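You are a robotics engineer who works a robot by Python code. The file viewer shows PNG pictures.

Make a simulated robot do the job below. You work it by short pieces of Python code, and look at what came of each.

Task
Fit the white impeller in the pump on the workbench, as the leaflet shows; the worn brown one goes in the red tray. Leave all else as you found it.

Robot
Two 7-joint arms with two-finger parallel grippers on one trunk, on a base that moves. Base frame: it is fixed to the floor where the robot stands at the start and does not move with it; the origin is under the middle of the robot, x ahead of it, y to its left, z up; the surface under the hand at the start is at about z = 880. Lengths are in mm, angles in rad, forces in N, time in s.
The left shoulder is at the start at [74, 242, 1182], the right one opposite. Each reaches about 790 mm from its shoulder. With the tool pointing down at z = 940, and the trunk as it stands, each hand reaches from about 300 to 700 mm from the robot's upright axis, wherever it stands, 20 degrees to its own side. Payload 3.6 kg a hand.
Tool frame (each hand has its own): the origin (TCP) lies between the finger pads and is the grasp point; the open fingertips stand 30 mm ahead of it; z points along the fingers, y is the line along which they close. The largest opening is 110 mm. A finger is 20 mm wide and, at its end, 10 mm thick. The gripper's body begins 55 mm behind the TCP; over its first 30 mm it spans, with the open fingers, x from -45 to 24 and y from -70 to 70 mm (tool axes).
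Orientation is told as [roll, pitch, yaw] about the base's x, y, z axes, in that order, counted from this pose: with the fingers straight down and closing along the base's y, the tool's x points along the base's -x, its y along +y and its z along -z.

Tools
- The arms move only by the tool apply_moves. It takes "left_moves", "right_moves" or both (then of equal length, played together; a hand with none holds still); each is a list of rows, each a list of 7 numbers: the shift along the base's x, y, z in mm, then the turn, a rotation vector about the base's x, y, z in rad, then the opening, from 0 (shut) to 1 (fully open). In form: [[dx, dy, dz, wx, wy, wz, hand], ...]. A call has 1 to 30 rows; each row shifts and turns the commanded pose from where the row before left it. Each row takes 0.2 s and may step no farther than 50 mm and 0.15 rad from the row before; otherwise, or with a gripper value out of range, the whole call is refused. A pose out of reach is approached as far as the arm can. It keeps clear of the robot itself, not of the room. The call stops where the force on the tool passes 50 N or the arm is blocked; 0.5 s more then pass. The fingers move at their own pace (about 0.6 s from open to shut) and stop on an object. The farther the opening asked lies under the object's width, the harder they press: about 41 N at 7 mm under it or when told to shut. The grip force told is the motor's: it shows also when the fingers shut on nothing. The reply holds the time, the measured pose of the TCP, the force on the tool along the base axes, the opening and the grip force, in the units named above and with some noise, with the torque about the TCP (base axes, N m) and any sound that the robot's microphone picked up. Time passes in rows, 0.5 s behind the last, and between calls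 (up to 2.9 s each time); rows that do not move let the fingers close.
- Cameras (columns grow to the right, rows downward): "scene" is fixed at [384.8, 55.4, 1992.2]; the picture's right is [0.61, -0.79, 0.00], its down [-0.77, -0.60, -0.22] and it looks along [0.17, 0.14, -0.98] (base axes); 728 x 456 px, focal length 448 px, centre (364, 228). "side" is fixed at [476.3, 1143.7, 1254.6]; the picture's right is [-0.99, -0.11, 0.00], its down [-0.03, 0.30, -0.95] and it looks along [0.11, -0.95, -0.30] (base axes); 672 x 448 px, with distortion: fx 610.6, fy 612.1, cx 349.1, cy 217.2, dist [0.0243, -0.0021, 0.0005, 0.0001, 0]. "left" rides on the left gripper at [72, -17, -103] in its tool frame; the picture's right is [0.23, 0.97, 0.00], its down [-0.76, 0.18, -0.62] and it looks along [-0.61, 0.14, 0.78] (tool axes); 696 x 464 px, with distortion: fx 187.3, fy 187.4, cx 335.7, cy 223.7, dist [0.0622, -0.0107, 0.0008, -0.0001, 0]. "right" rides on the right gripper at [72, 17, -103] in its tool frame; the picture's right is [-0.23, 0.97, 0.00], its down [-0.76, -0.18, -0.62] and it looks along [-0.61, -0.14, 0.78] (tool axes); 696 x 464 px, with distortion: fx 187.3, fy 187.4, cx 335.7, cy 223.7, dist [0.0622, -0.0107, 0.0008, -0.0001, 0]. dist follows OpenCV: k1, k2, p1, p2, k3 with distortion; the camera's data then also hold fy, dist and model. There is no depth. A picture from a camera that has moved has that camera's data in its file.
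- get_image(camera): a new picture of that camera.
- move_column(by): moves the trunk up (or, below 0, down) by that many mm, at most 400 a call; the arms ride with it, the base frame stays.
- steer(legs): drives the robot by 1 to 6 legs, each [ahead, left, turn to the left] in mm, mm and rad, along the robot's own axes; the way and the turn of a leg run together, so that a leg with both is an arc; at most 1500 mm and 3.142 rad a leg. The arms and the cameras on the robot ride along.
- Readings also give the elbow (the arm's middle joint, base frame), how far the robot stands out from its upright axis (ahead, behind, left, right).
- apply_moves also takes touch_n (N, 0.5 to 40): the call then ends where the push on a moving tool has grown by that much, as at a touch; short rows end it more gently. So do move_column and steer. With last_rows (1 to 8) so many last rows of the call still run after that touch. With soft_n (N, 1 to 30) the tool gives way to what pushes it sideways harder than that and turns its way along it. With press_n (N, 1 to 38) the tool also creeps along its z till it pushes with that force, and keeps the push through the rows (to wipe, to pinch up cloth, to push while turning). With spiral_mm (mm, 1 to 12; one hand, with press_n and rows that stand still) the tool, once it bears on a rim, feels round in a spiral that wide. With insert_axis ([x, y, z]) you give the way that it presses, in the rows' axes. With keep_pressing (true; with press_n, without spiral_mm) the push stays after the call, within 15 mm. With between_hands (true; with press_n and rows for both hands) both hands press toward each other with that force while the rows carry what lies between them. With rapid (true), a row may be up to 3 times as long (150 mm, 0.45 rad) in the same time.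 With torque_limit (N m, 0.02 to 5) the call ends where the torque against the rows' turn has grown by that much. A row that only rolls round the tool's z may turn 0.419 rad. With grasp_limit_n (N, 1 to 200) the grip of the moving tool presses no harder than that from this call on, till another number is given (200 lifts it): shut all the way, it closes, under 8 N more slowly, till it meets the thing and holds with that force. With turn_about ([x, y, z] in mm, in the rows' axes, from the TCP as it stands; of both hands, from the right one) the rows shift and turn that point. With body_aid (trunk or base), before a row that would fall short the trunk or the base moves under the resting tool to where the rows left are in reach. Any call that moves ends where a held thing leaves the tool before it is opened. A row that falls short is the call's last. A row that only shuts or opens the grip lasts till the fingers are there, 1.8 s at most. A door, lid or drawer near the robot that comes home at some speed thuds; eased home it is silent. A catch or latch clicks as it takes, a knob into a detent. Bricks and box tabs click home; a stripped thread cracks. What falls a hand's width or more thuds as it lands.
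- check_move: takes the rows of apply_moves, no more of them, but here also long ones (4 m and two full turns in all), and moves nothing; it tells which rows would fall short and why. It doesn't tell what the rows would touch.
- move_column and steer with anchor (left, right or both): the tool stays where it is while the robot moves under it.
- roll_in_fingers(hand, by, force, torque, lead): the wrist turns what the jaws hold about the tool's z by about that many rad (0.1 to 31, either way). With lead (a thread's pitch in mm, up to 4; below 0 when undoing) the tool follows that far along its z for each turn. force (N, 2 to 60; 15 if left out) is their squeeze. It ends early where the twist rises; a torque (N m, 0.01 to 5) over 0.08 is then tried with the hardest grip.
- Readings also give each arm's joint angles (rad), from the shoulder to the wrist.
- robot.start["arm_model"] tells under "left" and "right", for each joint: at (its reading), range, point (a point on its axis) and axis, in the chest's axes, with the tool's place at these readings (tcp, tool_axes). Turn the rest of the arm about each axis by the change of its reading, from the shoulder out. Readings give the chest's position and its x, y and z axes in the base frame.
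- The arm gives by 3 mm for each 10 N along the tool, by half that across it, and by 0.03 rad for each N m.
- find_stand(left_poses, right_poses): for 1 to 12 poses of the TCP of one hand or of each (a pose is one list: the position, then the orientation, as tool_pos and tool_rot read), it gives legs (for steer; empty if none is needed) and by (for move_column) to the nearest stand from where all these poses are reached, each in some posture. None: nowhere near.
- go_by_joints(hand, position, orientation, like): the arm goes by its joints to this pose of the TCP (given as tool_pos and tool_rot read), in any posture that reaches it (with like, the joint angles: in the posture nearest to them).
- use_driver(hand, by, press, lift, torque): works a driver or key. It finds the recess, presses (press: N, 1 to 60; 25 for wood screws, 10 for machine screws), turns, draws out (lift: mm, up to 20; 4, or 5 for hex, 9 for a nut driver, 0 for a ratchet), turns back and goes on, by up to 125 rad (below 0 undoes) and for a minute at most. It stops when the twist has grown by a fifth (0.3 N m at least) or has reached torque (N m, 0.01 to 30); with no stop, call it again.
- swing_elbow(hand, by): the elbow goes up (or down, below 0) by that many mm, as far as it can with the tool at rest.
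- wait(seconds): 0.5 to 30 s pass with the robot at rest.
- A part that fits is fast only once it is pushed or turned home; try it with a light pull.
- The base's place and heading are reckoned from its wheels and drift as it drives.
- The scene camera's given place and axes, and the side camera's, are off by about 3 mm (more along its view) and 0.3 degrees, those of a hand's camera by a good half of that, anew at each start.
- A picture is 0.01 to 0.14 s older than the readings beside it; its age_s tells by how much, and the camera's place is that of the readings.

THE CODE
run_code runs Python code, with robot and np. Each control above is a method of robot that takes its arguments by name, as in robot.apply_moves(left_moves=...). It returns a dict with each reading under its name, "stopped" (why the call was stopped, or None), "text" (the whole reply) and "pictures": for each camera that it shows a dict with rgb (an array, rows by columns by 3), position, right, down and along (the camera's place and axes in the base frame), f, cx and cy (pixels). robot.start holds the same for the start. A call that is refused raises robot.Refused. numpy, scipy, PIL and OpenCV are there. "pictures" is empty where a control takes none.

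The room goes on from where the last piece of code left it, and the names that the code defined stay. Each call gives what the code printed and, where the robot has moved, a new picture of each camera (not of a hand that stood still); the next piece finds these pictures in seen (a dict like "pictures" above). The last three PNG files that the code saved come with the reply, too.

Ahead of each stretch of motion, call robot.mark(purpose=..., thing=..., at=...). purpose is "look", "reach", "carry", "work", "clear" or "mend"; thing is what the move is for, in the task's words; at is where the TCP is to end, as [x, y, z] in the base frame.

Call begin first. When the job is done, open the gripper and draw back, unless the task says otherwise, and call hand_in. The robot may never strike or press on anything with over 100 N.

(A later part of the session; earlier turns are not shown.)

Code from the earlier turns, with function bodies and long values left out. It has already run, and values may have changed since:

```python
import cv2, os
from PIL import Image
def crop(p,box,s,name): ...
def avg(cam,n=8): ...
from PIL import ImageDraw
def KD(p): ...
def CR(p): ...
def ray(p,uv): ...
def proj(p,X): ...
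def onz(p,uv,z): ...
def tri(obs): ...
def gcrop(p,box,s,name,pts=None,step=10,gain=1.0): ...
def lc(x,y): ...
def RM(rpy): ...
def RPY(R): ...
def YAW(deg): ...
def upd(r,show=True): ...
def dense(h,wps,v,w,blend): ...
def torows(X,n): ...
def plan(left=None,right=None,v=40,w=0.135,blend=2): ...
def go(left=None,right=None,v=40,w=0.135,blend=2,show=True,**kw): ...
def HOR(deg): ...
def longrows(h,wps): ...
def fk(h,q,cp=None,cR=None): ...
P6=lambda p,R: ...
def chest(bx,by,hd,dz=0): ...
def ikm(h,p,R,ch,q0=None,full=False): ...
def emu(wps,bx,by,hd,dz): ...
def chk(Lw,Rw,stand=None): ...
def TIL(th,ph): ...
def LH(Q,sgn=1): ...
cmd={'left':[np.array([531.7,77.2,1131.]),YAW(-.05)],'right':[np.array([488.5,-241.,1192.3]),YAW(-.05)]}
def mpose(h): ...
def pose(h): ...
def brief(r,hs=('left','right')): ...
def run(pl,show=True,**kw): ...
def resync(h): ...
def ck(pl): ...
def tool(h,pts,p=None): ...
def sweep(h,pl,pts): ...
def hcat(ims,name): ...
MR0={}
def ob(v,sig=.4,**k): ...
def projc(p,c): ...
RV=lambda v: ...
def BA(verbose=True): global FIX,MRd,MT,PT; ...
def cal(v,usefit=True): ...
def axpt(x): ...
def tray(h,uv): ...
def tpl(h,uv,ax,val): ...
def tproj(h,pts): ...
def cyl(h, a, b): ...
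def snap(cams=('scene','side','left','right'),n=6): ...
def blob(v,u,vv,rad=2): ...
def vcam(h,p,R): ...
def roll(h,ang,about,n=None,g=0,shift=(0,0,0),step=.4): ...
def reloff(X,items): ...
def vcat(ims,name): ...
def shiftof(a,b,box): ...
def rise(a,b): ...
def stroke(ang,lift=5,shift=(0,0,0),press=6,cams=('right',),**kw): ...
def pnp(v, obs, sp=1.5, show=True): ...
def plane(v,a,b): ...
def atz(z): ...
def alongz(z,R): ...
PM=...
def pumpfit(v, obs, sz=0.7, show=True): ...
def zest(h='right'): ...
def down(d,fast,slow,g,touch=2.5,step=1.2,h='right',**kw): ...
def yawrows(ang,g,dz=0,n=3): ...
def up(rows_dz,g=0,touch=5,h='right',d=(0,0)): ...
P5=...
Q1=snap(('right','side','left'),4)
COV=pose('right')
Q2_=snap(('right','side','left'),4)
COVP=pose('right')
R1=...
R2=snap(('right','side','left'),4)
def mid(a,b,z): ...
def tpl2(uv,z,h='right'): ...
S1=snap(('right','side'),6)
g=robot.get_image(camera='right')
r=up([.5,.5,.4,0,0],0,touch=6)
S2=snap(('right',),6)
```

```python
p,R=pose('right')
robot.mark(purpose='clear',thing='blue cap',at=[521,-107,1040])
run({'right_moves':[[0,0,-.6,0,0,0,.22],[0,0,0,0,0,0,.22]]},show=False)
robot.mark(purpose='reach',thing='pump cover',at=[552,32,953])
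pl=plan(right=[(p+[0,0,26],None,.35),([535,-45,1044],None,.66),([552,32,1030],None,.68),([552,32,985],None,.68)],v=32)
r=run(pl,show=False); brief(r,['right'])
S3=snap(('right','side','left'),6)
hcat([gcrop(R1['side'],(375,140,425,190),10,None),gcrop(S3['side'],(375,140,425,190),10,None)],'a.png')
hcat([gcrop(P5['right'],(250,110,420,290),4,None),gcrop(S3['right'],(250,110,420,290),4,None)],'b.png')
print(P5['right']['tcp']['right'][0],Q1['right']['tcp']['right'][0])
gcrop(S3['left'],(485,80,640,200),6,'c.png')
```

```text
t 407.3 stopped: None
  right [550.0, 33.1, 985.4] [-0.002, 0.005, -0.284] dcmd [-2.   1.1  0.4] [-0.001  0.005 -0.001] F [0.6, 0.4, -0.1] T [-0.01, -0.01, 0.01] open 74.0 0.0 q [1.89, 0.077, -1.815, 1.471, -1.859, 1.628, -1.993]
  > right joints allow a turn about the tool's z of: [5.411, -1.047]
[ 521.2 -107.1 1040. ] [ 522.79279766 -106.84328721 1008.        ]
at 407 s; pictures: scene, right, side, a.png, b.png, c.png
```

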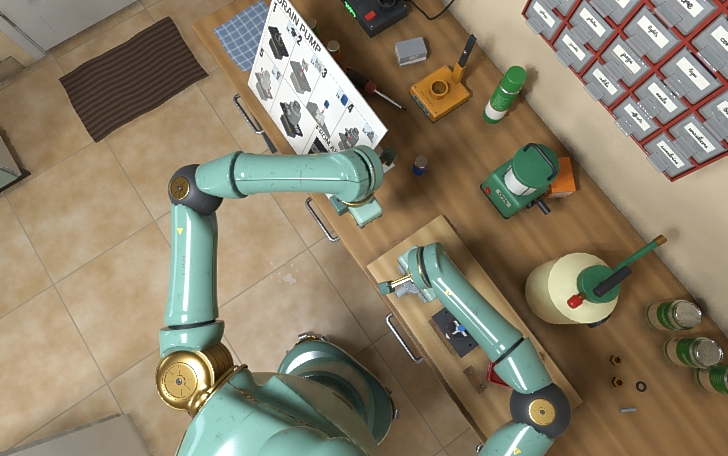

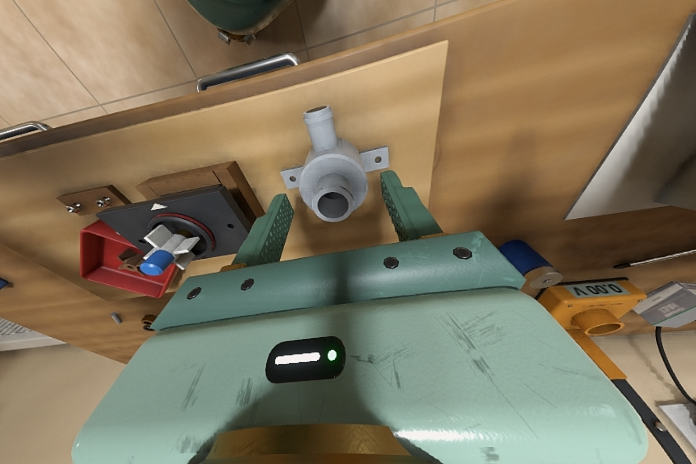

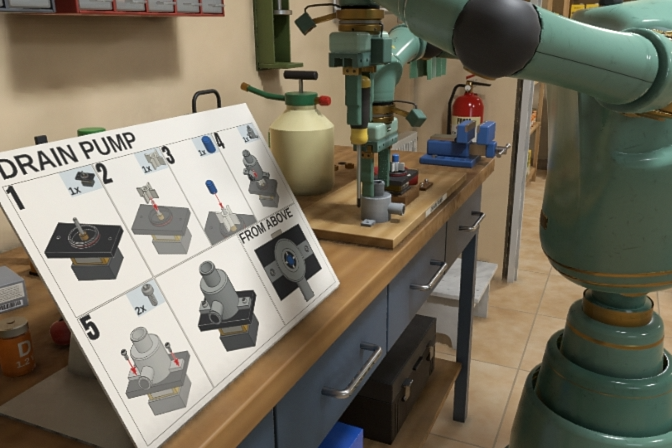

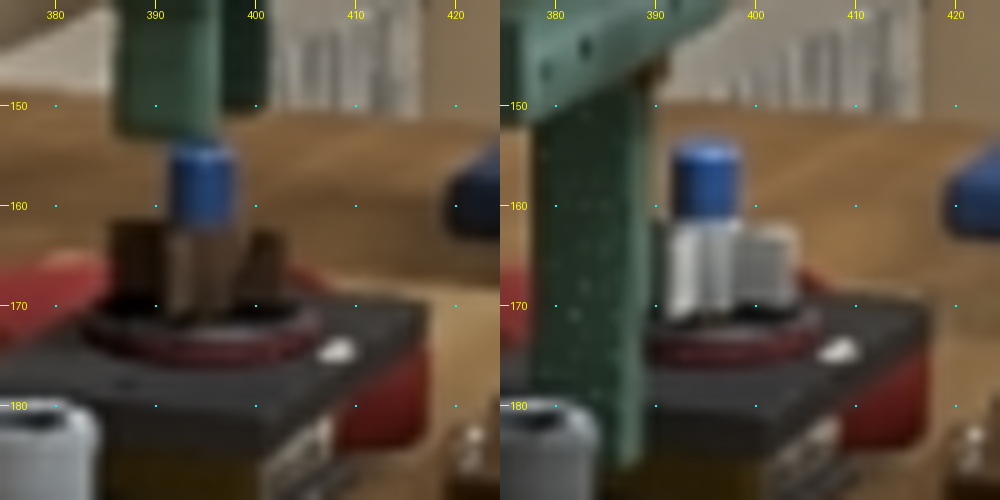

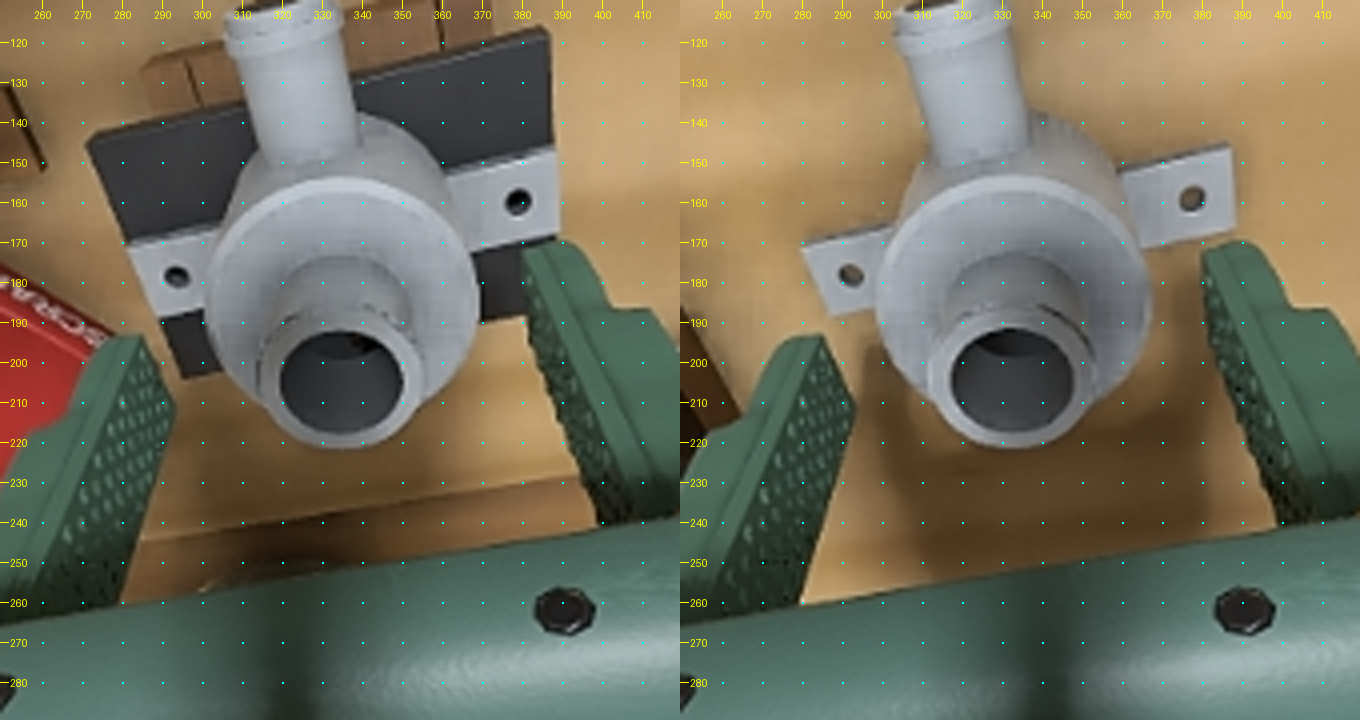

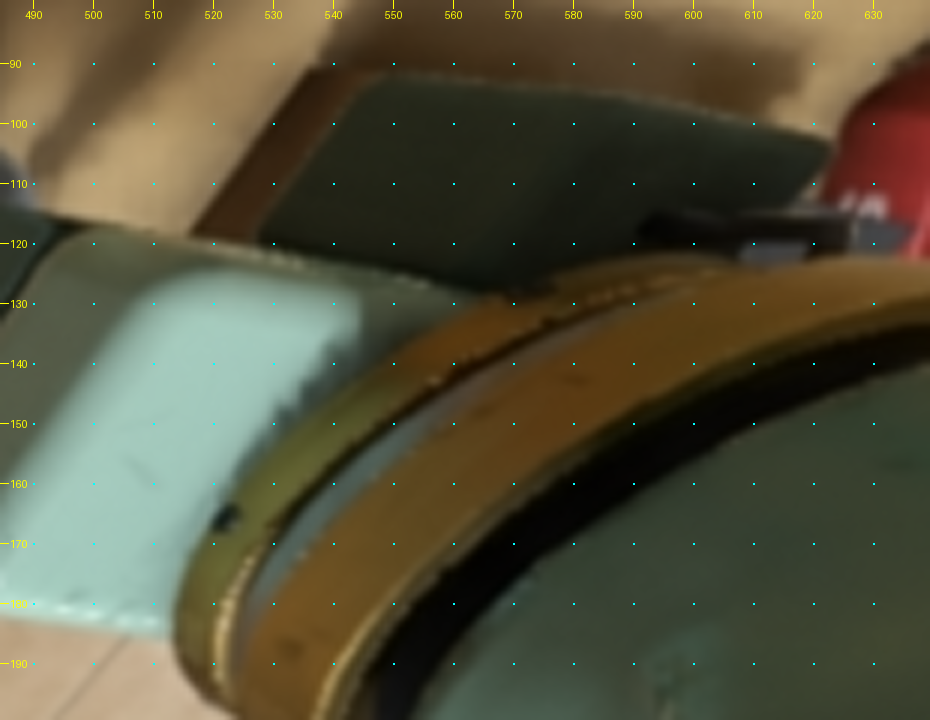

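```python
robot.mark(purpose='reach',thing='pump cover',at=[553.3,31.2,953.2])
pl=plan(right=[([553.3,31.2,970],None,.64),([553.3,31.2,953.2],None,.62)],v=16)
pl['right_moves']+= [[0,0,0,0,0,0,.3]]
r=run(pl,show=False); brief(r,['right'])
S4=snap(('right',),6)
hcat([gcrop(Q1['right'],(240,100,430,290),4,None),gcrop(S4['right'],(240,100,430,290),4,None)],'b.png')
```

```text
t 408.8 stopped: None
  right [552.7, 30.0, 953.5] [-0.003, 0.003, -0.28] dcmd [-0.6 -1.2  0.3] [-0.002  0.004  0.003] F [0.2, 0.6, 1.4] T [0.0, 0.06, 0.03] open 57.1 40.9 q [1.833, 0.073, -1.845, 1.463, -1.887, 1.576, -1.974]
  > right joints allow a turn about the tool's z of: [5.411, -1.047]
at 409 s; pictures: scene, right, side, b.png
```

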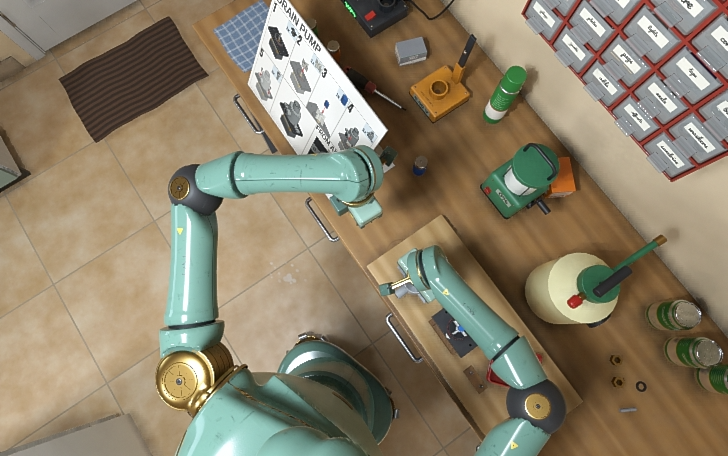

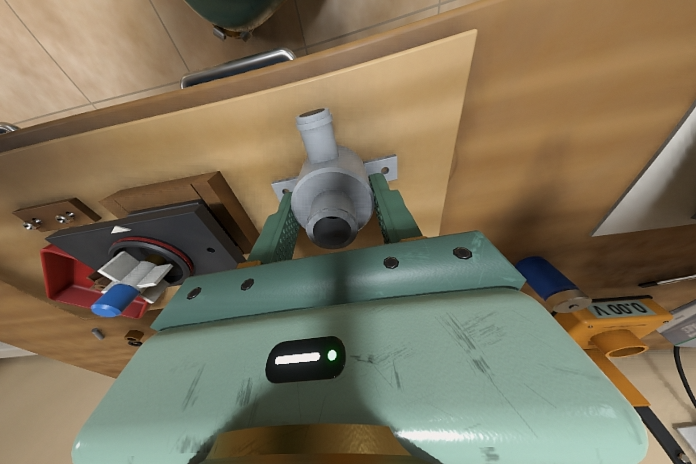

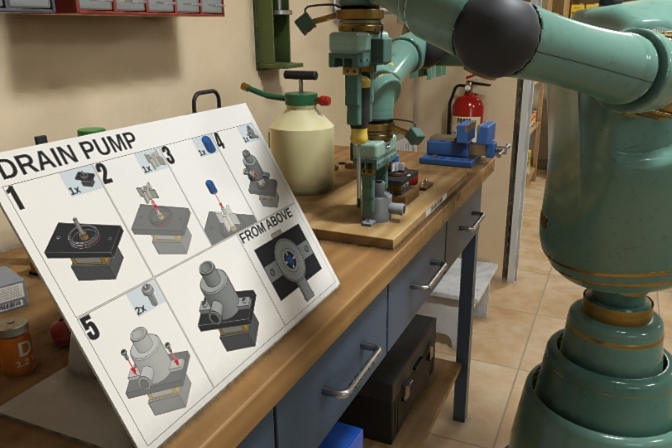

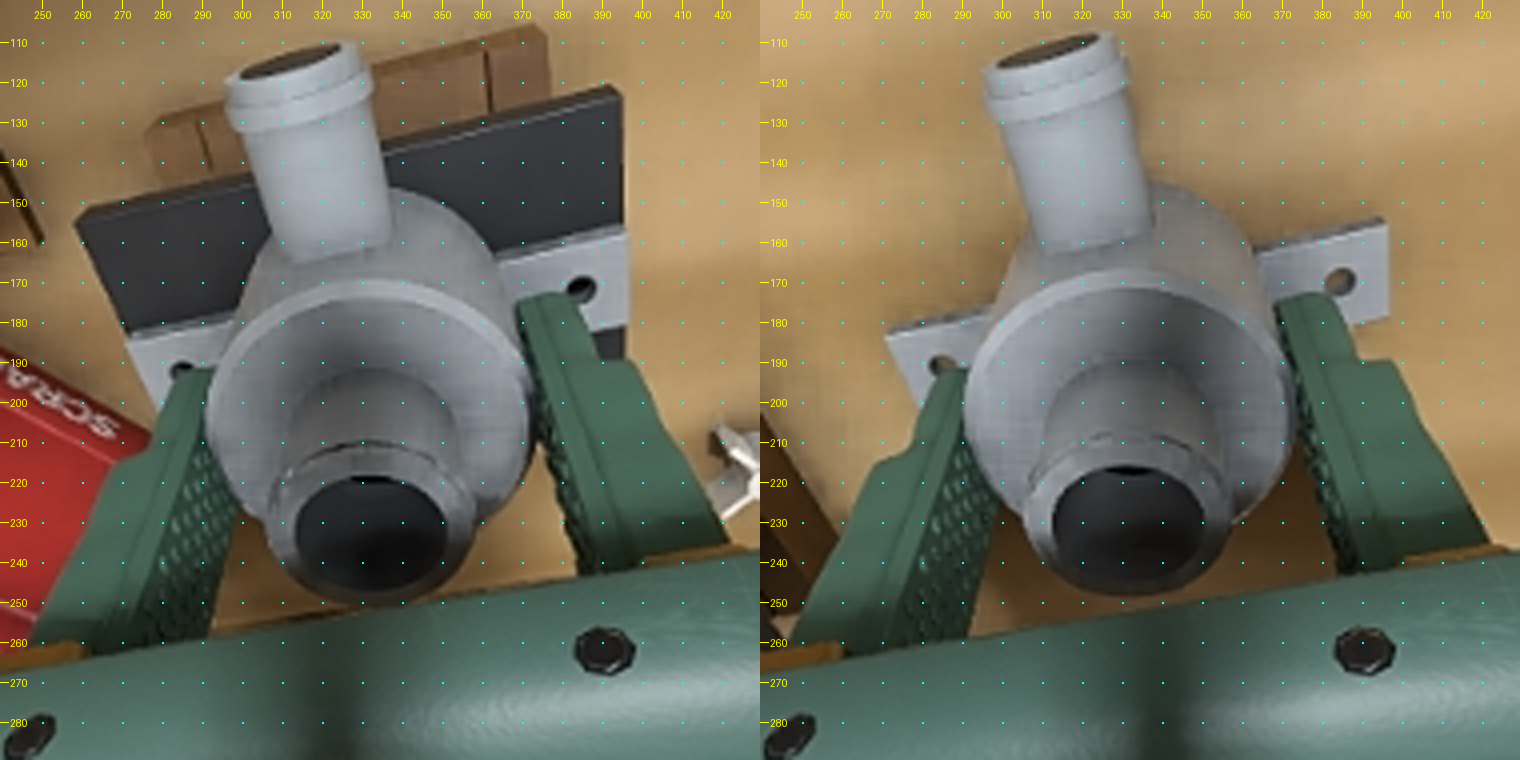

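```python
robot.mark(purpose='carry',thing='pump cover',at=[524.5,-107.3,1008])
p,R=pose('right')
pl=plan(right=[(p+[0,0,60],None,.3),([550,20,1066],None,.3),([540,-30,1076],None,.3),([525,-107.3,1074],None,.3),([525,-107.3,1040],None,.3)],v=30)
r=run(pl,show=False); brief(r,['right'])
S5=snap(('right','side','left'),6)
hcat([gcrop(P5['right'],(250,100,420,220),4,None),gcrop(S5['right'],(250,100,420,220),4,None)],'b.png')
hcat([gcrop(Q2_['side'],(365,120,435,190),8,None),gcrop(S5['side'],(365,120,435,190),8,None)],'a.png')
```

```text
t 411.6 stopped: None
  right [521.3, -109.2, 1040.4] [-0.001, 0.003, -0.28] dcmd [-3.7 -1.9  0.4] [-0.     0.003  0.003] F [0.4, -0.5, -0.4] T [-0.01, 0.02, -0.01] open 57.1 41.4 q [2.046, 0.538, -1.808, 1.901, -1.845, 1.705, -2.072]
  > right joints allow a turn about the tool's z of: [5.585, -0.873]
at 412 s; pictures: scene, right, side, b.png, a.png
```

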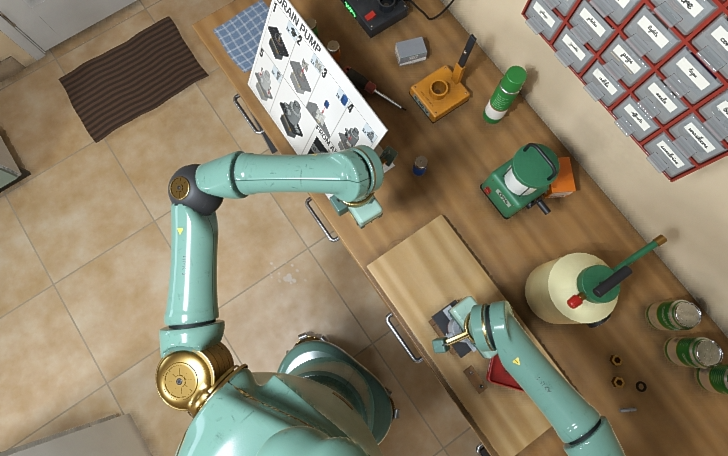

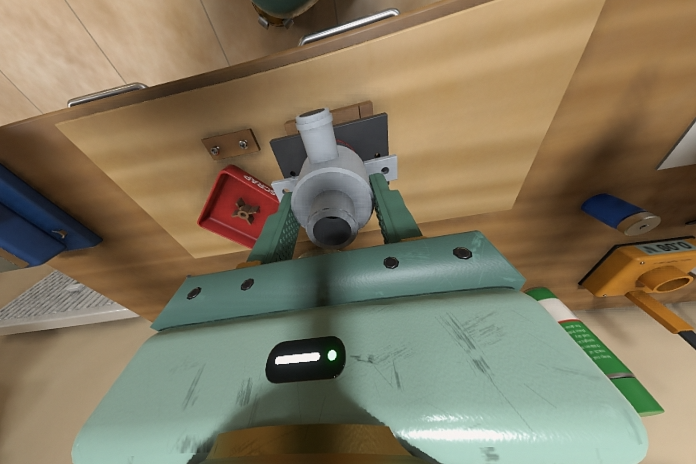

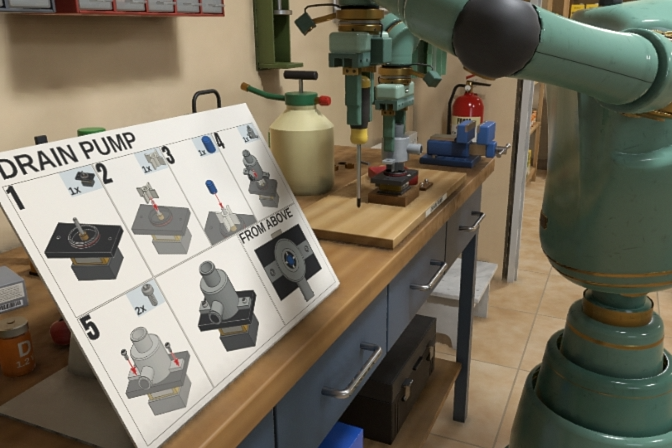

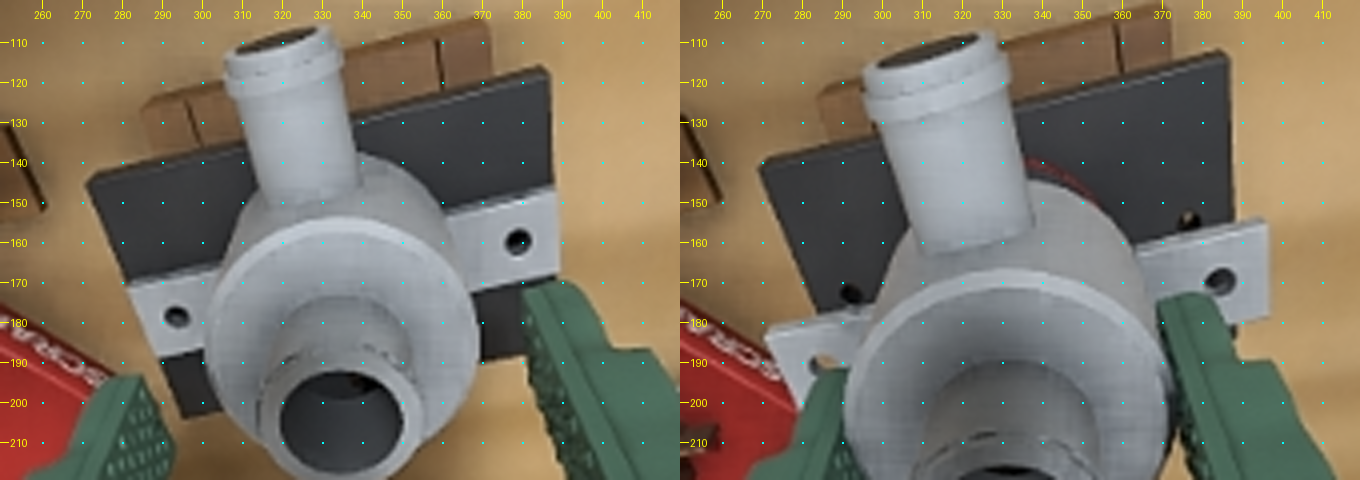

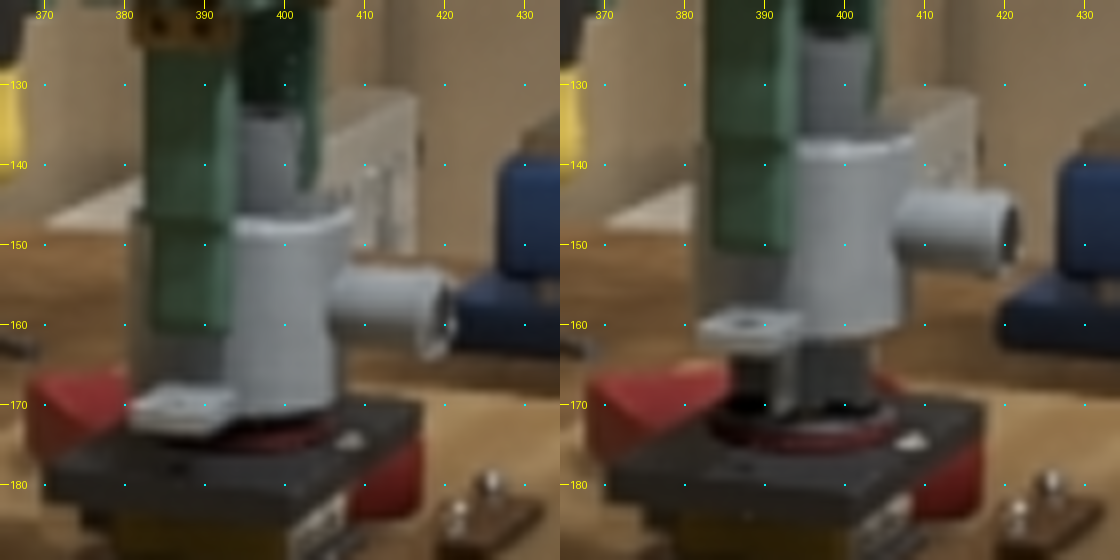

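```python
hcat([gcrop(S5['right'],(270,160,305,200),14,None,step=5,gain=1.3),gcrop(S5['right'],(365,140,400,180),14,None,step=5,gain=1.3)],'b.png')
for uv in[(376.5,154.5),(292.2,173)]: print(tpl2(uv,85.).round(2))
for uv in[(384.4,169.7),(284.8,190.7)]: print(tpl2(uv,47.5).round(2))
v=S5['right']; Rh=CR(v).T@MR0['right'].T; print(Rh.round(4))
print('P5',[tpl2(uv,79.5).round(2) for uv in[(378.6,159.3),(293.3,178.2)]]); v=P5['right']; print((CR(v).T@MR0['right'].T).round(4))
print('Q1',[tpl2(uv,47.5).round(2) for uv in[(384.7,171.3),(285.0,192.3)]]); v=Q1['right']; print((CR(v).T@MR0['right'].T).round(4))
```

```text
[ 2.51 43.8  85.  ]
[  3.72 -43.99  85.  ]
[ 2.69 44.12 47.5 ]
[  3.49 -43.99  47.5 ]
[[-9.617e-01  2.740e-01 -4.000e-04]
 [ 2.740e-01  9.617e-01  2.000e-04]
 [ 5.000e-04  0.000e+00 -1.000e+00]]
P5 [array([-0.47, 44.64, 79.5 ]), array([  0.2 , -43.15,  79.5 ])]
[[-0.9613  0.2756 -0.0034]
 [ 0.2756  0.9613  0.003 ]
 [ 0.0041  0.0019 -1.    ]]
Q1 [array([ 1.24, 44.27, 47.5 ]), array([  1.94, -44.46,  47.5 ])]
[[-0.9615  0.2748 -0.0044]
 [ 0.2748  0.9615  0.0027]
 [ 0.005   0.0014 -1.    ]]
at 412 s; pictures: b.png
```

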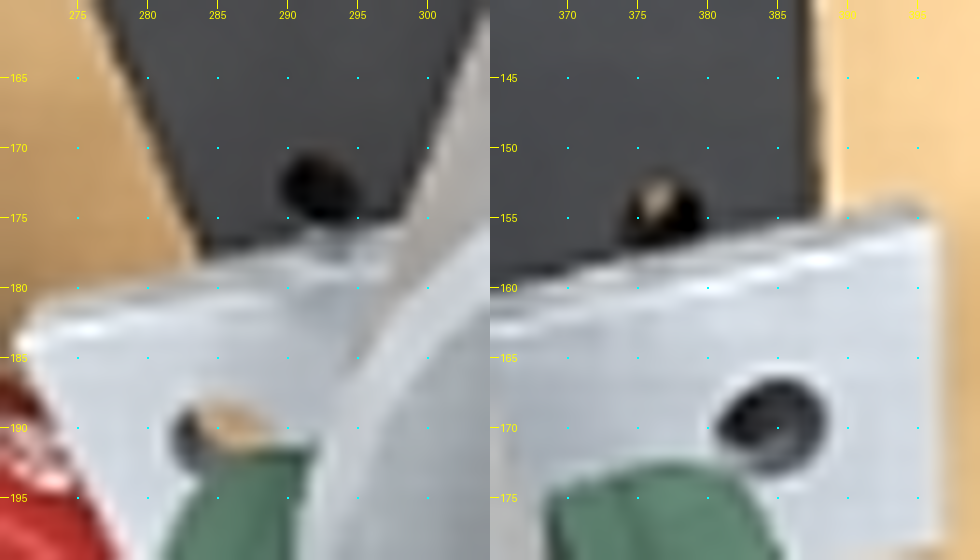

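```python
hcat([gcrop(S2['right'],(275,172,302,200),18,None,step=5,gain=1.8),gcrop(S2['right'],(368,154,395,182),18,None,step=5,gain=1.8)],'b.png')
for uv in[(381.7,167.8),(288.7,186.7)]: print(tpl2(uv,59.5).round(2))
v=S2['right']; Rh=CR(v).T@MR0['right'].T; print(Rh.round(4))
for uv in[(376.7,155.0),(292.3,173.1)]: print(tpl2(uv,85.).round(2))
for uv in[(384.6,169.9),(285.3,191.0)]: print(tpl2(uv,47.5).round(2))
for uv in[(384.3,169.8),(285.0,191.0)]: print(tpl2(uv,47.5).round(2))
hcat([gcrop(S3['right'],(278,165,305,193),18,None,step=5),gcrop(S3['right'],(364,145,391,173),18,None,step=5)],'a.png')
for uv in[(377.3,158.8),(292.0,178.0)]: print(tpl2(uv,79.5).round(2))
```

```text
[-0.61 43.89 59.5 ]
[  1.07 -43.75  59.5 ]
[[-0.96    0.2801  0.0036]
 [ 0.2801  0.96    0.0022]
 [-0.0029  0.0031 -1.    ]]
[ 1.98 43.95 85.  ]
[  3.59 -43.93  85.  ]
[ 2.48 44.27 47.5 ]
[  3.11 -43.68  47.5 ]
[ 2.63 44.03 47.5 ]
[  3.17 -43.94  47.5 ]
[ 0.31 43.46 79.5 ]
[  0.71 -44.38  79.5 ]
at 412 s; pictures: b.png, a.png
```

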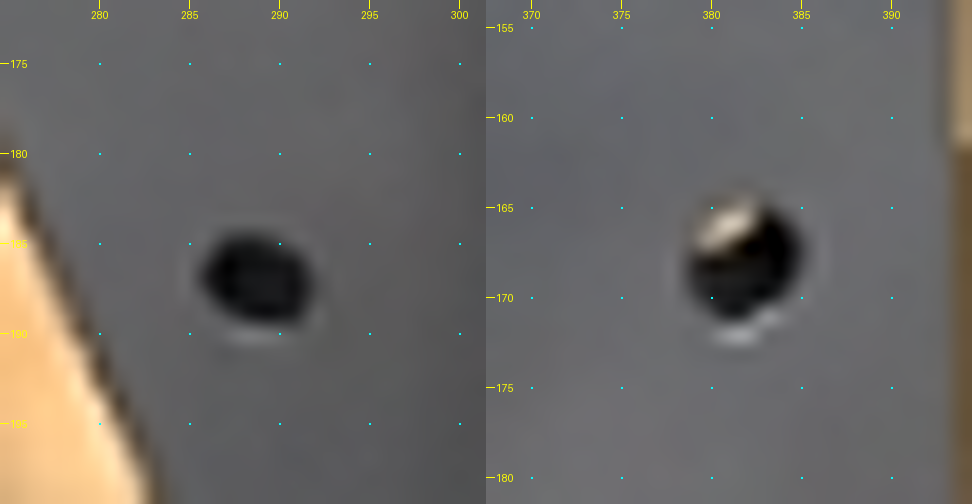

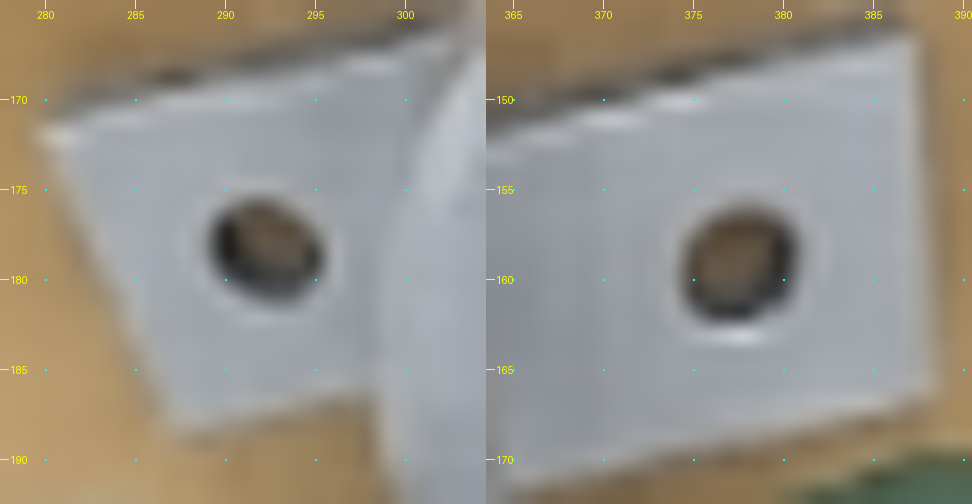

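```python
rows=[[0,0,-5,0,0,-.004,.3]]*3+[[0,0,-5,0,0,0,.3]]+[[0,0,-4,0,0,0,.3]]+[[0,0,-2,0,0,0,.3]]*3+[[0,0,-1.2,0,0,0,.3]]*5
r=run({'right_moves':rows},touch_n=5,show=False)
if r['stopped']: cmd['right'][0][2]=zest('right')-.3*max(0,r['right_ft_force'][2])
brief(r,['right']); print(cmd['right'][0])
S6=snap(('right','side','left'),6)
hcat([gcrop(Q1['right'],(250,100,420,220),4,None),gcrop(S6['right'],(250,100,420,220),4,None)],'b.png')
hcat([gcrop(Q1['side'],(365,120,435,190),8,None),gcrop(S6['side'],(365,120,435,190),8,None)],'a.png')
```

```text
t 414.7 stopped: stopped in row 13 (right hand): the force on the tool changed by as much as was asked; the commanded pose now lies on the row's line, as far along as the tool got
  right [523.2, -108.6, 1009.0] [0.0, 0.004, -0.288] dcmd [-1.8 -1.3  0. ] [0.001 0.004 0.007] F [-0.9, -0.2, -0.9] T [0.0, -0.01, -0.02] open 57.1 41.1 q [1.983, 0.536, -1.834, 1.909, -1.888, 1.649, -2.025]
  > right joints allow a turn about the tool's z of: [5.585, -1.047]
  > stopped in row 13 (right hand): the force on the tool changed by as much as was asked; the commanded pose now lies on the row's line, as far along as the tool got
[ 525.         -107.3        1008.97596391]
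at 415 s; pictures: scene, right, side, b.png, a.png
```

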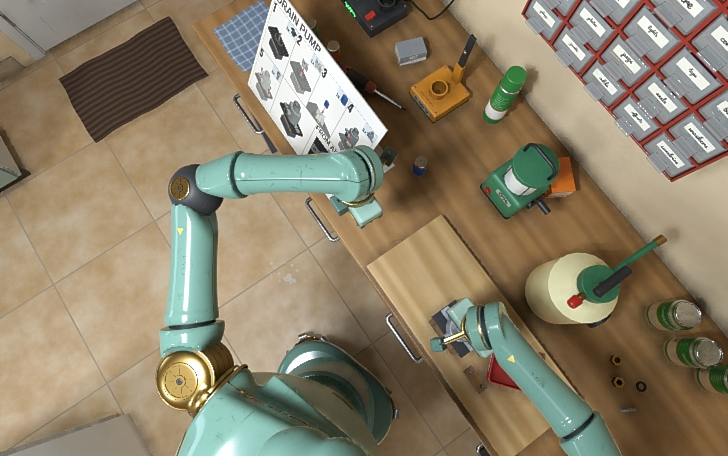

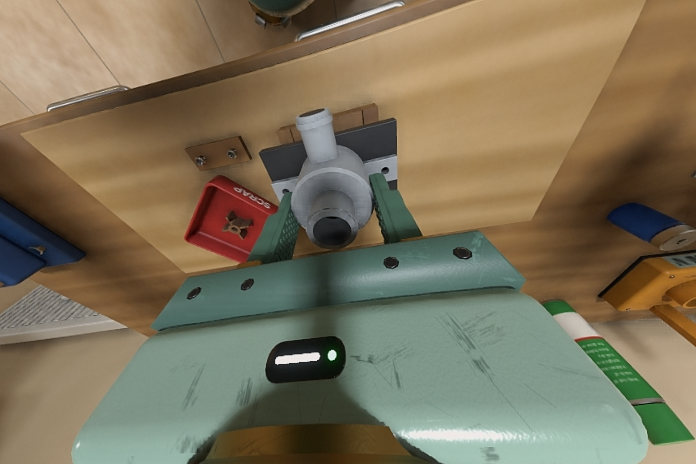

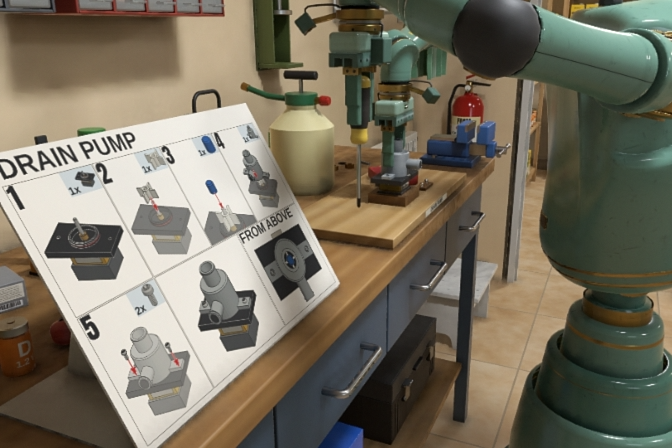

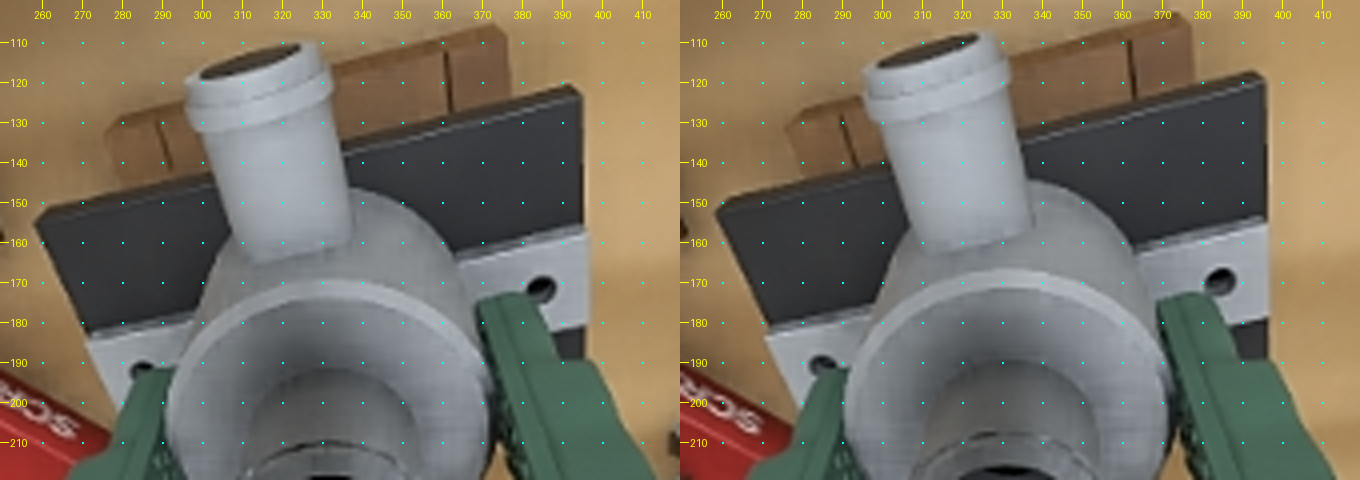

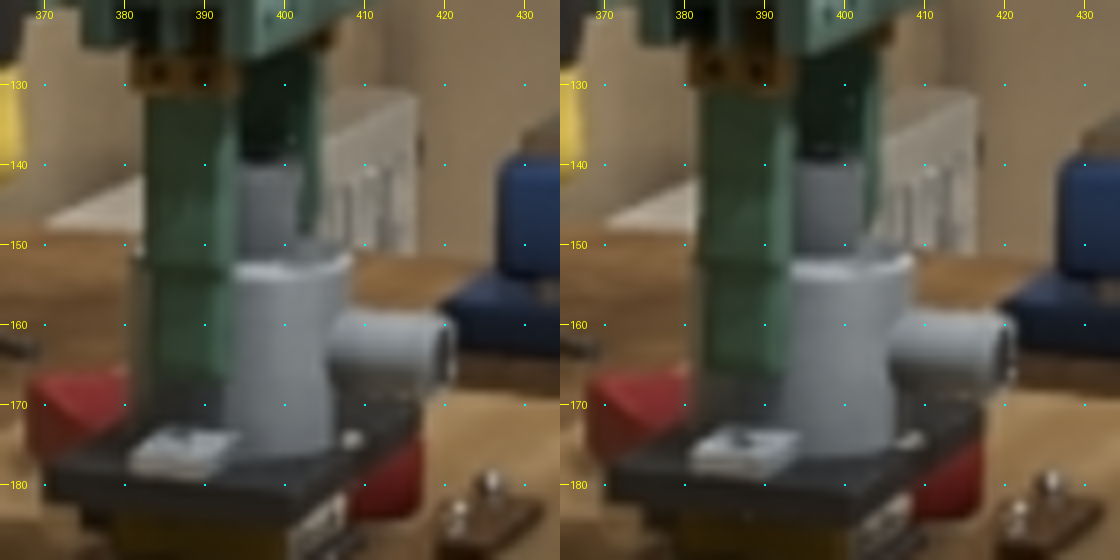

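```python
robot.mark(purpose='work',thing='pump cover',at=[524,-107.5,1008])
r=run({'right_moves':[[0,0,0,0,0,0,.3]]*5},press_n=14,show=False); brief(r,['right'])
S7=snap(('right','side','left'),6); print(zest('right'))
hcat([gcrop(Q1['right'],(250,100,420,220),4,None),gcrop(S7['right'],(250,100,420,220),4,None)],'b.png')
hcat([gcrop(Q1['side'],(365,120,435,190),8,None),gcrop(S7['side'],(365,120,435,190),8,None)],'a.png')
hcat([gcrop(Q1['right'],(368,150,402,190),14,None,step=5),gcrop(S7['right'],(368,150,402,190),14,None,step=5)],'c.png')
```

```text
t 415.9 stopped: None
  right [523.6, -108.4, 1008.7] [-0.003, 0.005, -0.29] dcmd [-1.4 -1.1 -0.3] [-0.001  0.006  0.005] F [-1.7, -1.8, 13.8] T [-0.13, 0.14, 0.03] open 57.1 41.0 q [1.981, 0.532, -1.836, 1.902, -1.887, 1.651, -2.03]
  > left_mean force: [0.17, 0.05, -0.56]
  > right_mean force: [-0.37, -1.7, 11.81]
  > right joints allow a turn about the tool's z of: [5.585, -1.047]
1008.5458517430841
at 416 s; pictures: scene, side, b.png, a.png, c.png
```

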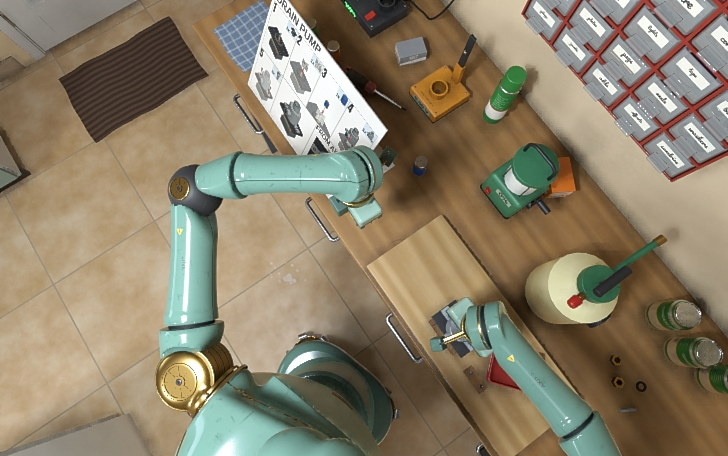

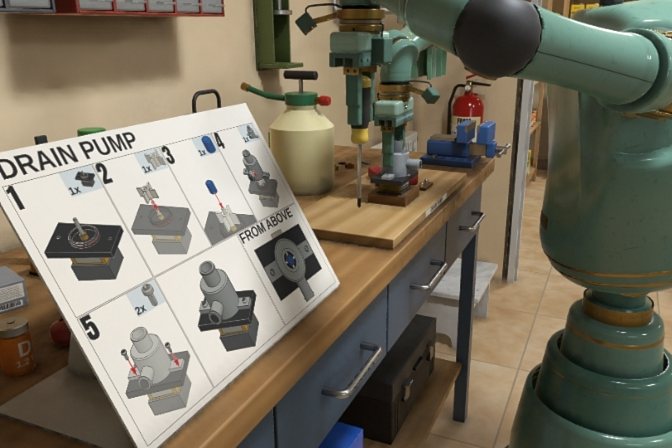

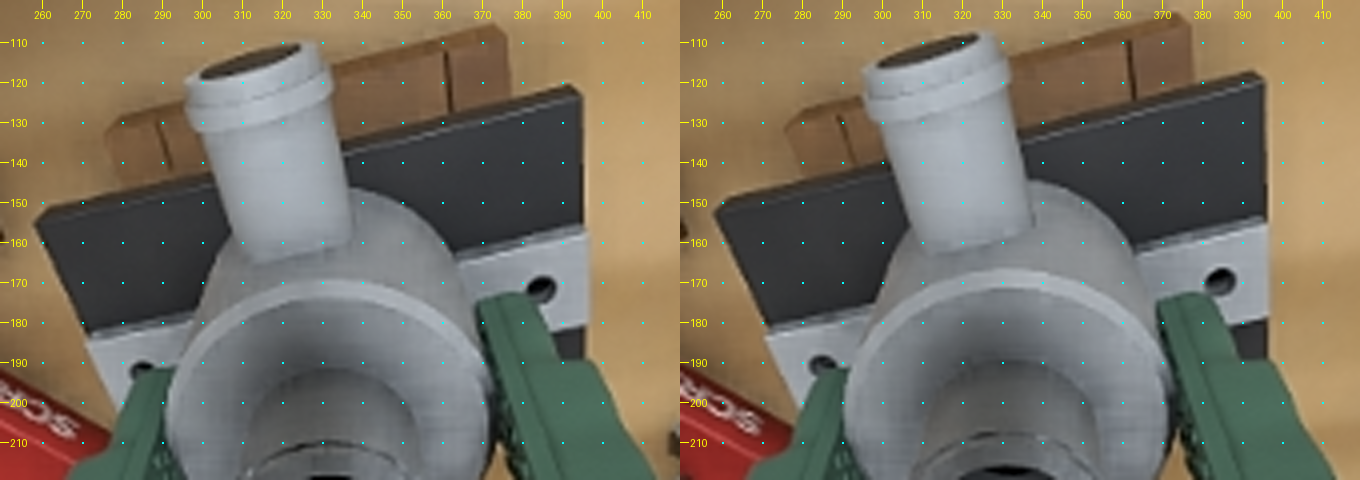

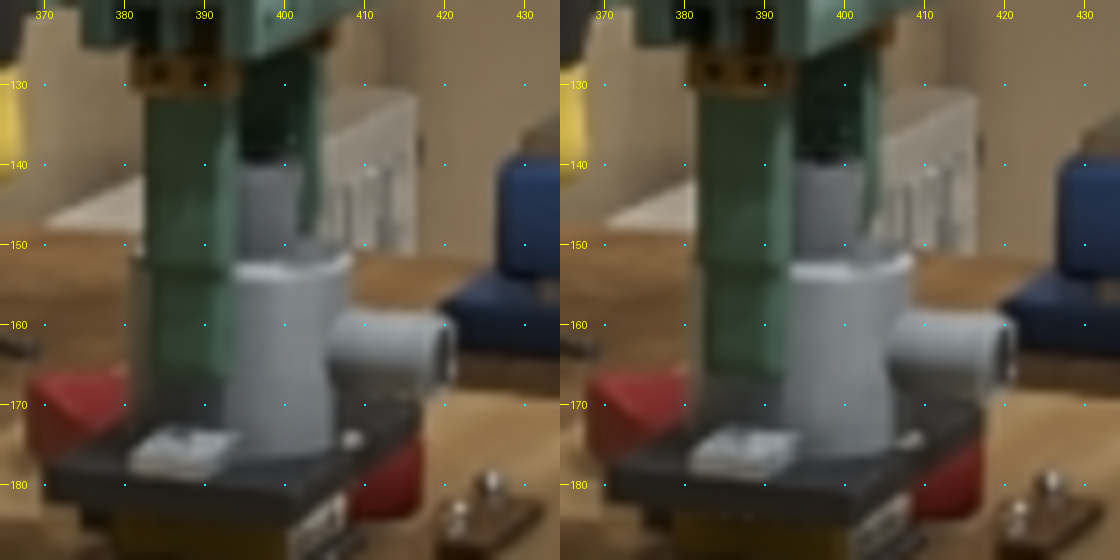

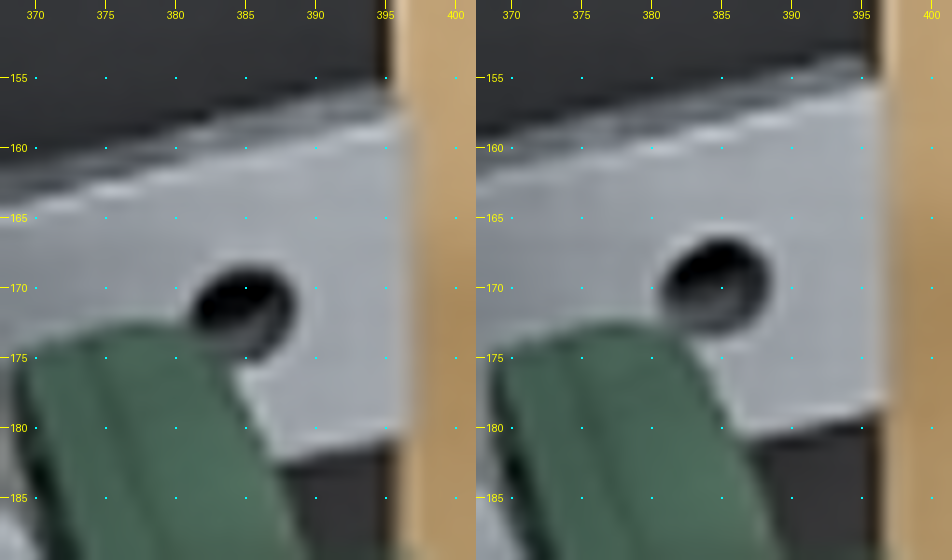

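```python
def rect(v,z,xr=(-45,45),yr=(-65,65),s=10,h='right',gain=1.,name=None,marks=()):
    xs=np.arange(xr[1],xr[0],-1/s)-.5/s; ys=np.arange(yr[0],yr[1],1/s)+.5/s
    X,Y=np.meshgrid(xs,ys,indexing='ij'); P=np.c_[X.ravel(),Y.ravel(),np.full(X.size,z)]
    uv=projc(v,(P-MT[h])@MRd[h]).astype(np.float32).reshape(*X.shape,2)
    a=cv2.remap(v.get('fl',v['rgb']).astype(np.float32),uv[...,0],uv[...,1],cv2.INTER_CUBIC)
    im=Image.fromarray(np.clip(a*gain,0,255).astype(np.uint8)); d=ImageDraw.Draw(im)
    for y in range(int(np.ceil(yr[0]/5))*5,yr[1],5):
        if y%10==0:d.text(((y-yr[0])*s-6,2),str(y),fill='yellow')
        for x in range(int(np.ceil(xr[0]/5))*5,xr[1],5): d.point([((y-yr[0])*s,(xr[1]-x)*s),((y-yr[0])*s-1,(xr[1]-x)*s),((y-yr[0])*s,(xr[1]-x)*s-1),((y-yr[0])*s-1,(xr[1]-x)*s-1)],fill='cyan')
    for x in range(int(np.ceil(xr[0]/5))*5,xr[1],5): d.text((2,(xr[1]-x)*s-5),str(x),fill='yellow')
    for x,y,rr in marks: d.ellipse([(y-rr-yr[0])*s,(xr[1]-x-rr)*s,(y+rr-yr[0])*s,(xr[1]-x+rr)*s],outline='red')
    if name: im.save(name)
    return im
rect(S2['right'],59.5,gain=1.6,name='a.png'); rect(S7['right'],53.5,gain=1.6,name='b.png'); rect(Q1['right'],53.3,gain=1.6,name='c.png'); print(PM)
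```

```text
{'FL': [-33.7, 55, 0], 'FR': [-33.7, -55, 0], 'BL': [33.7, 55, 0], 'BR': [33.7, -55, 0], 'eLF': [-10, 55, 5], 'eLB': [10, 55, 5], 'eRF': [-10, -55, 5], 'eRB': [10, -55, 5], 'hL': [0, 44, 5], 'hR': [0, -44, 5], 'tL': [0, 44, 0], 'tR': [0, -44, 0]}
at 416 s; pictures: a.png, b.png, c.png
```

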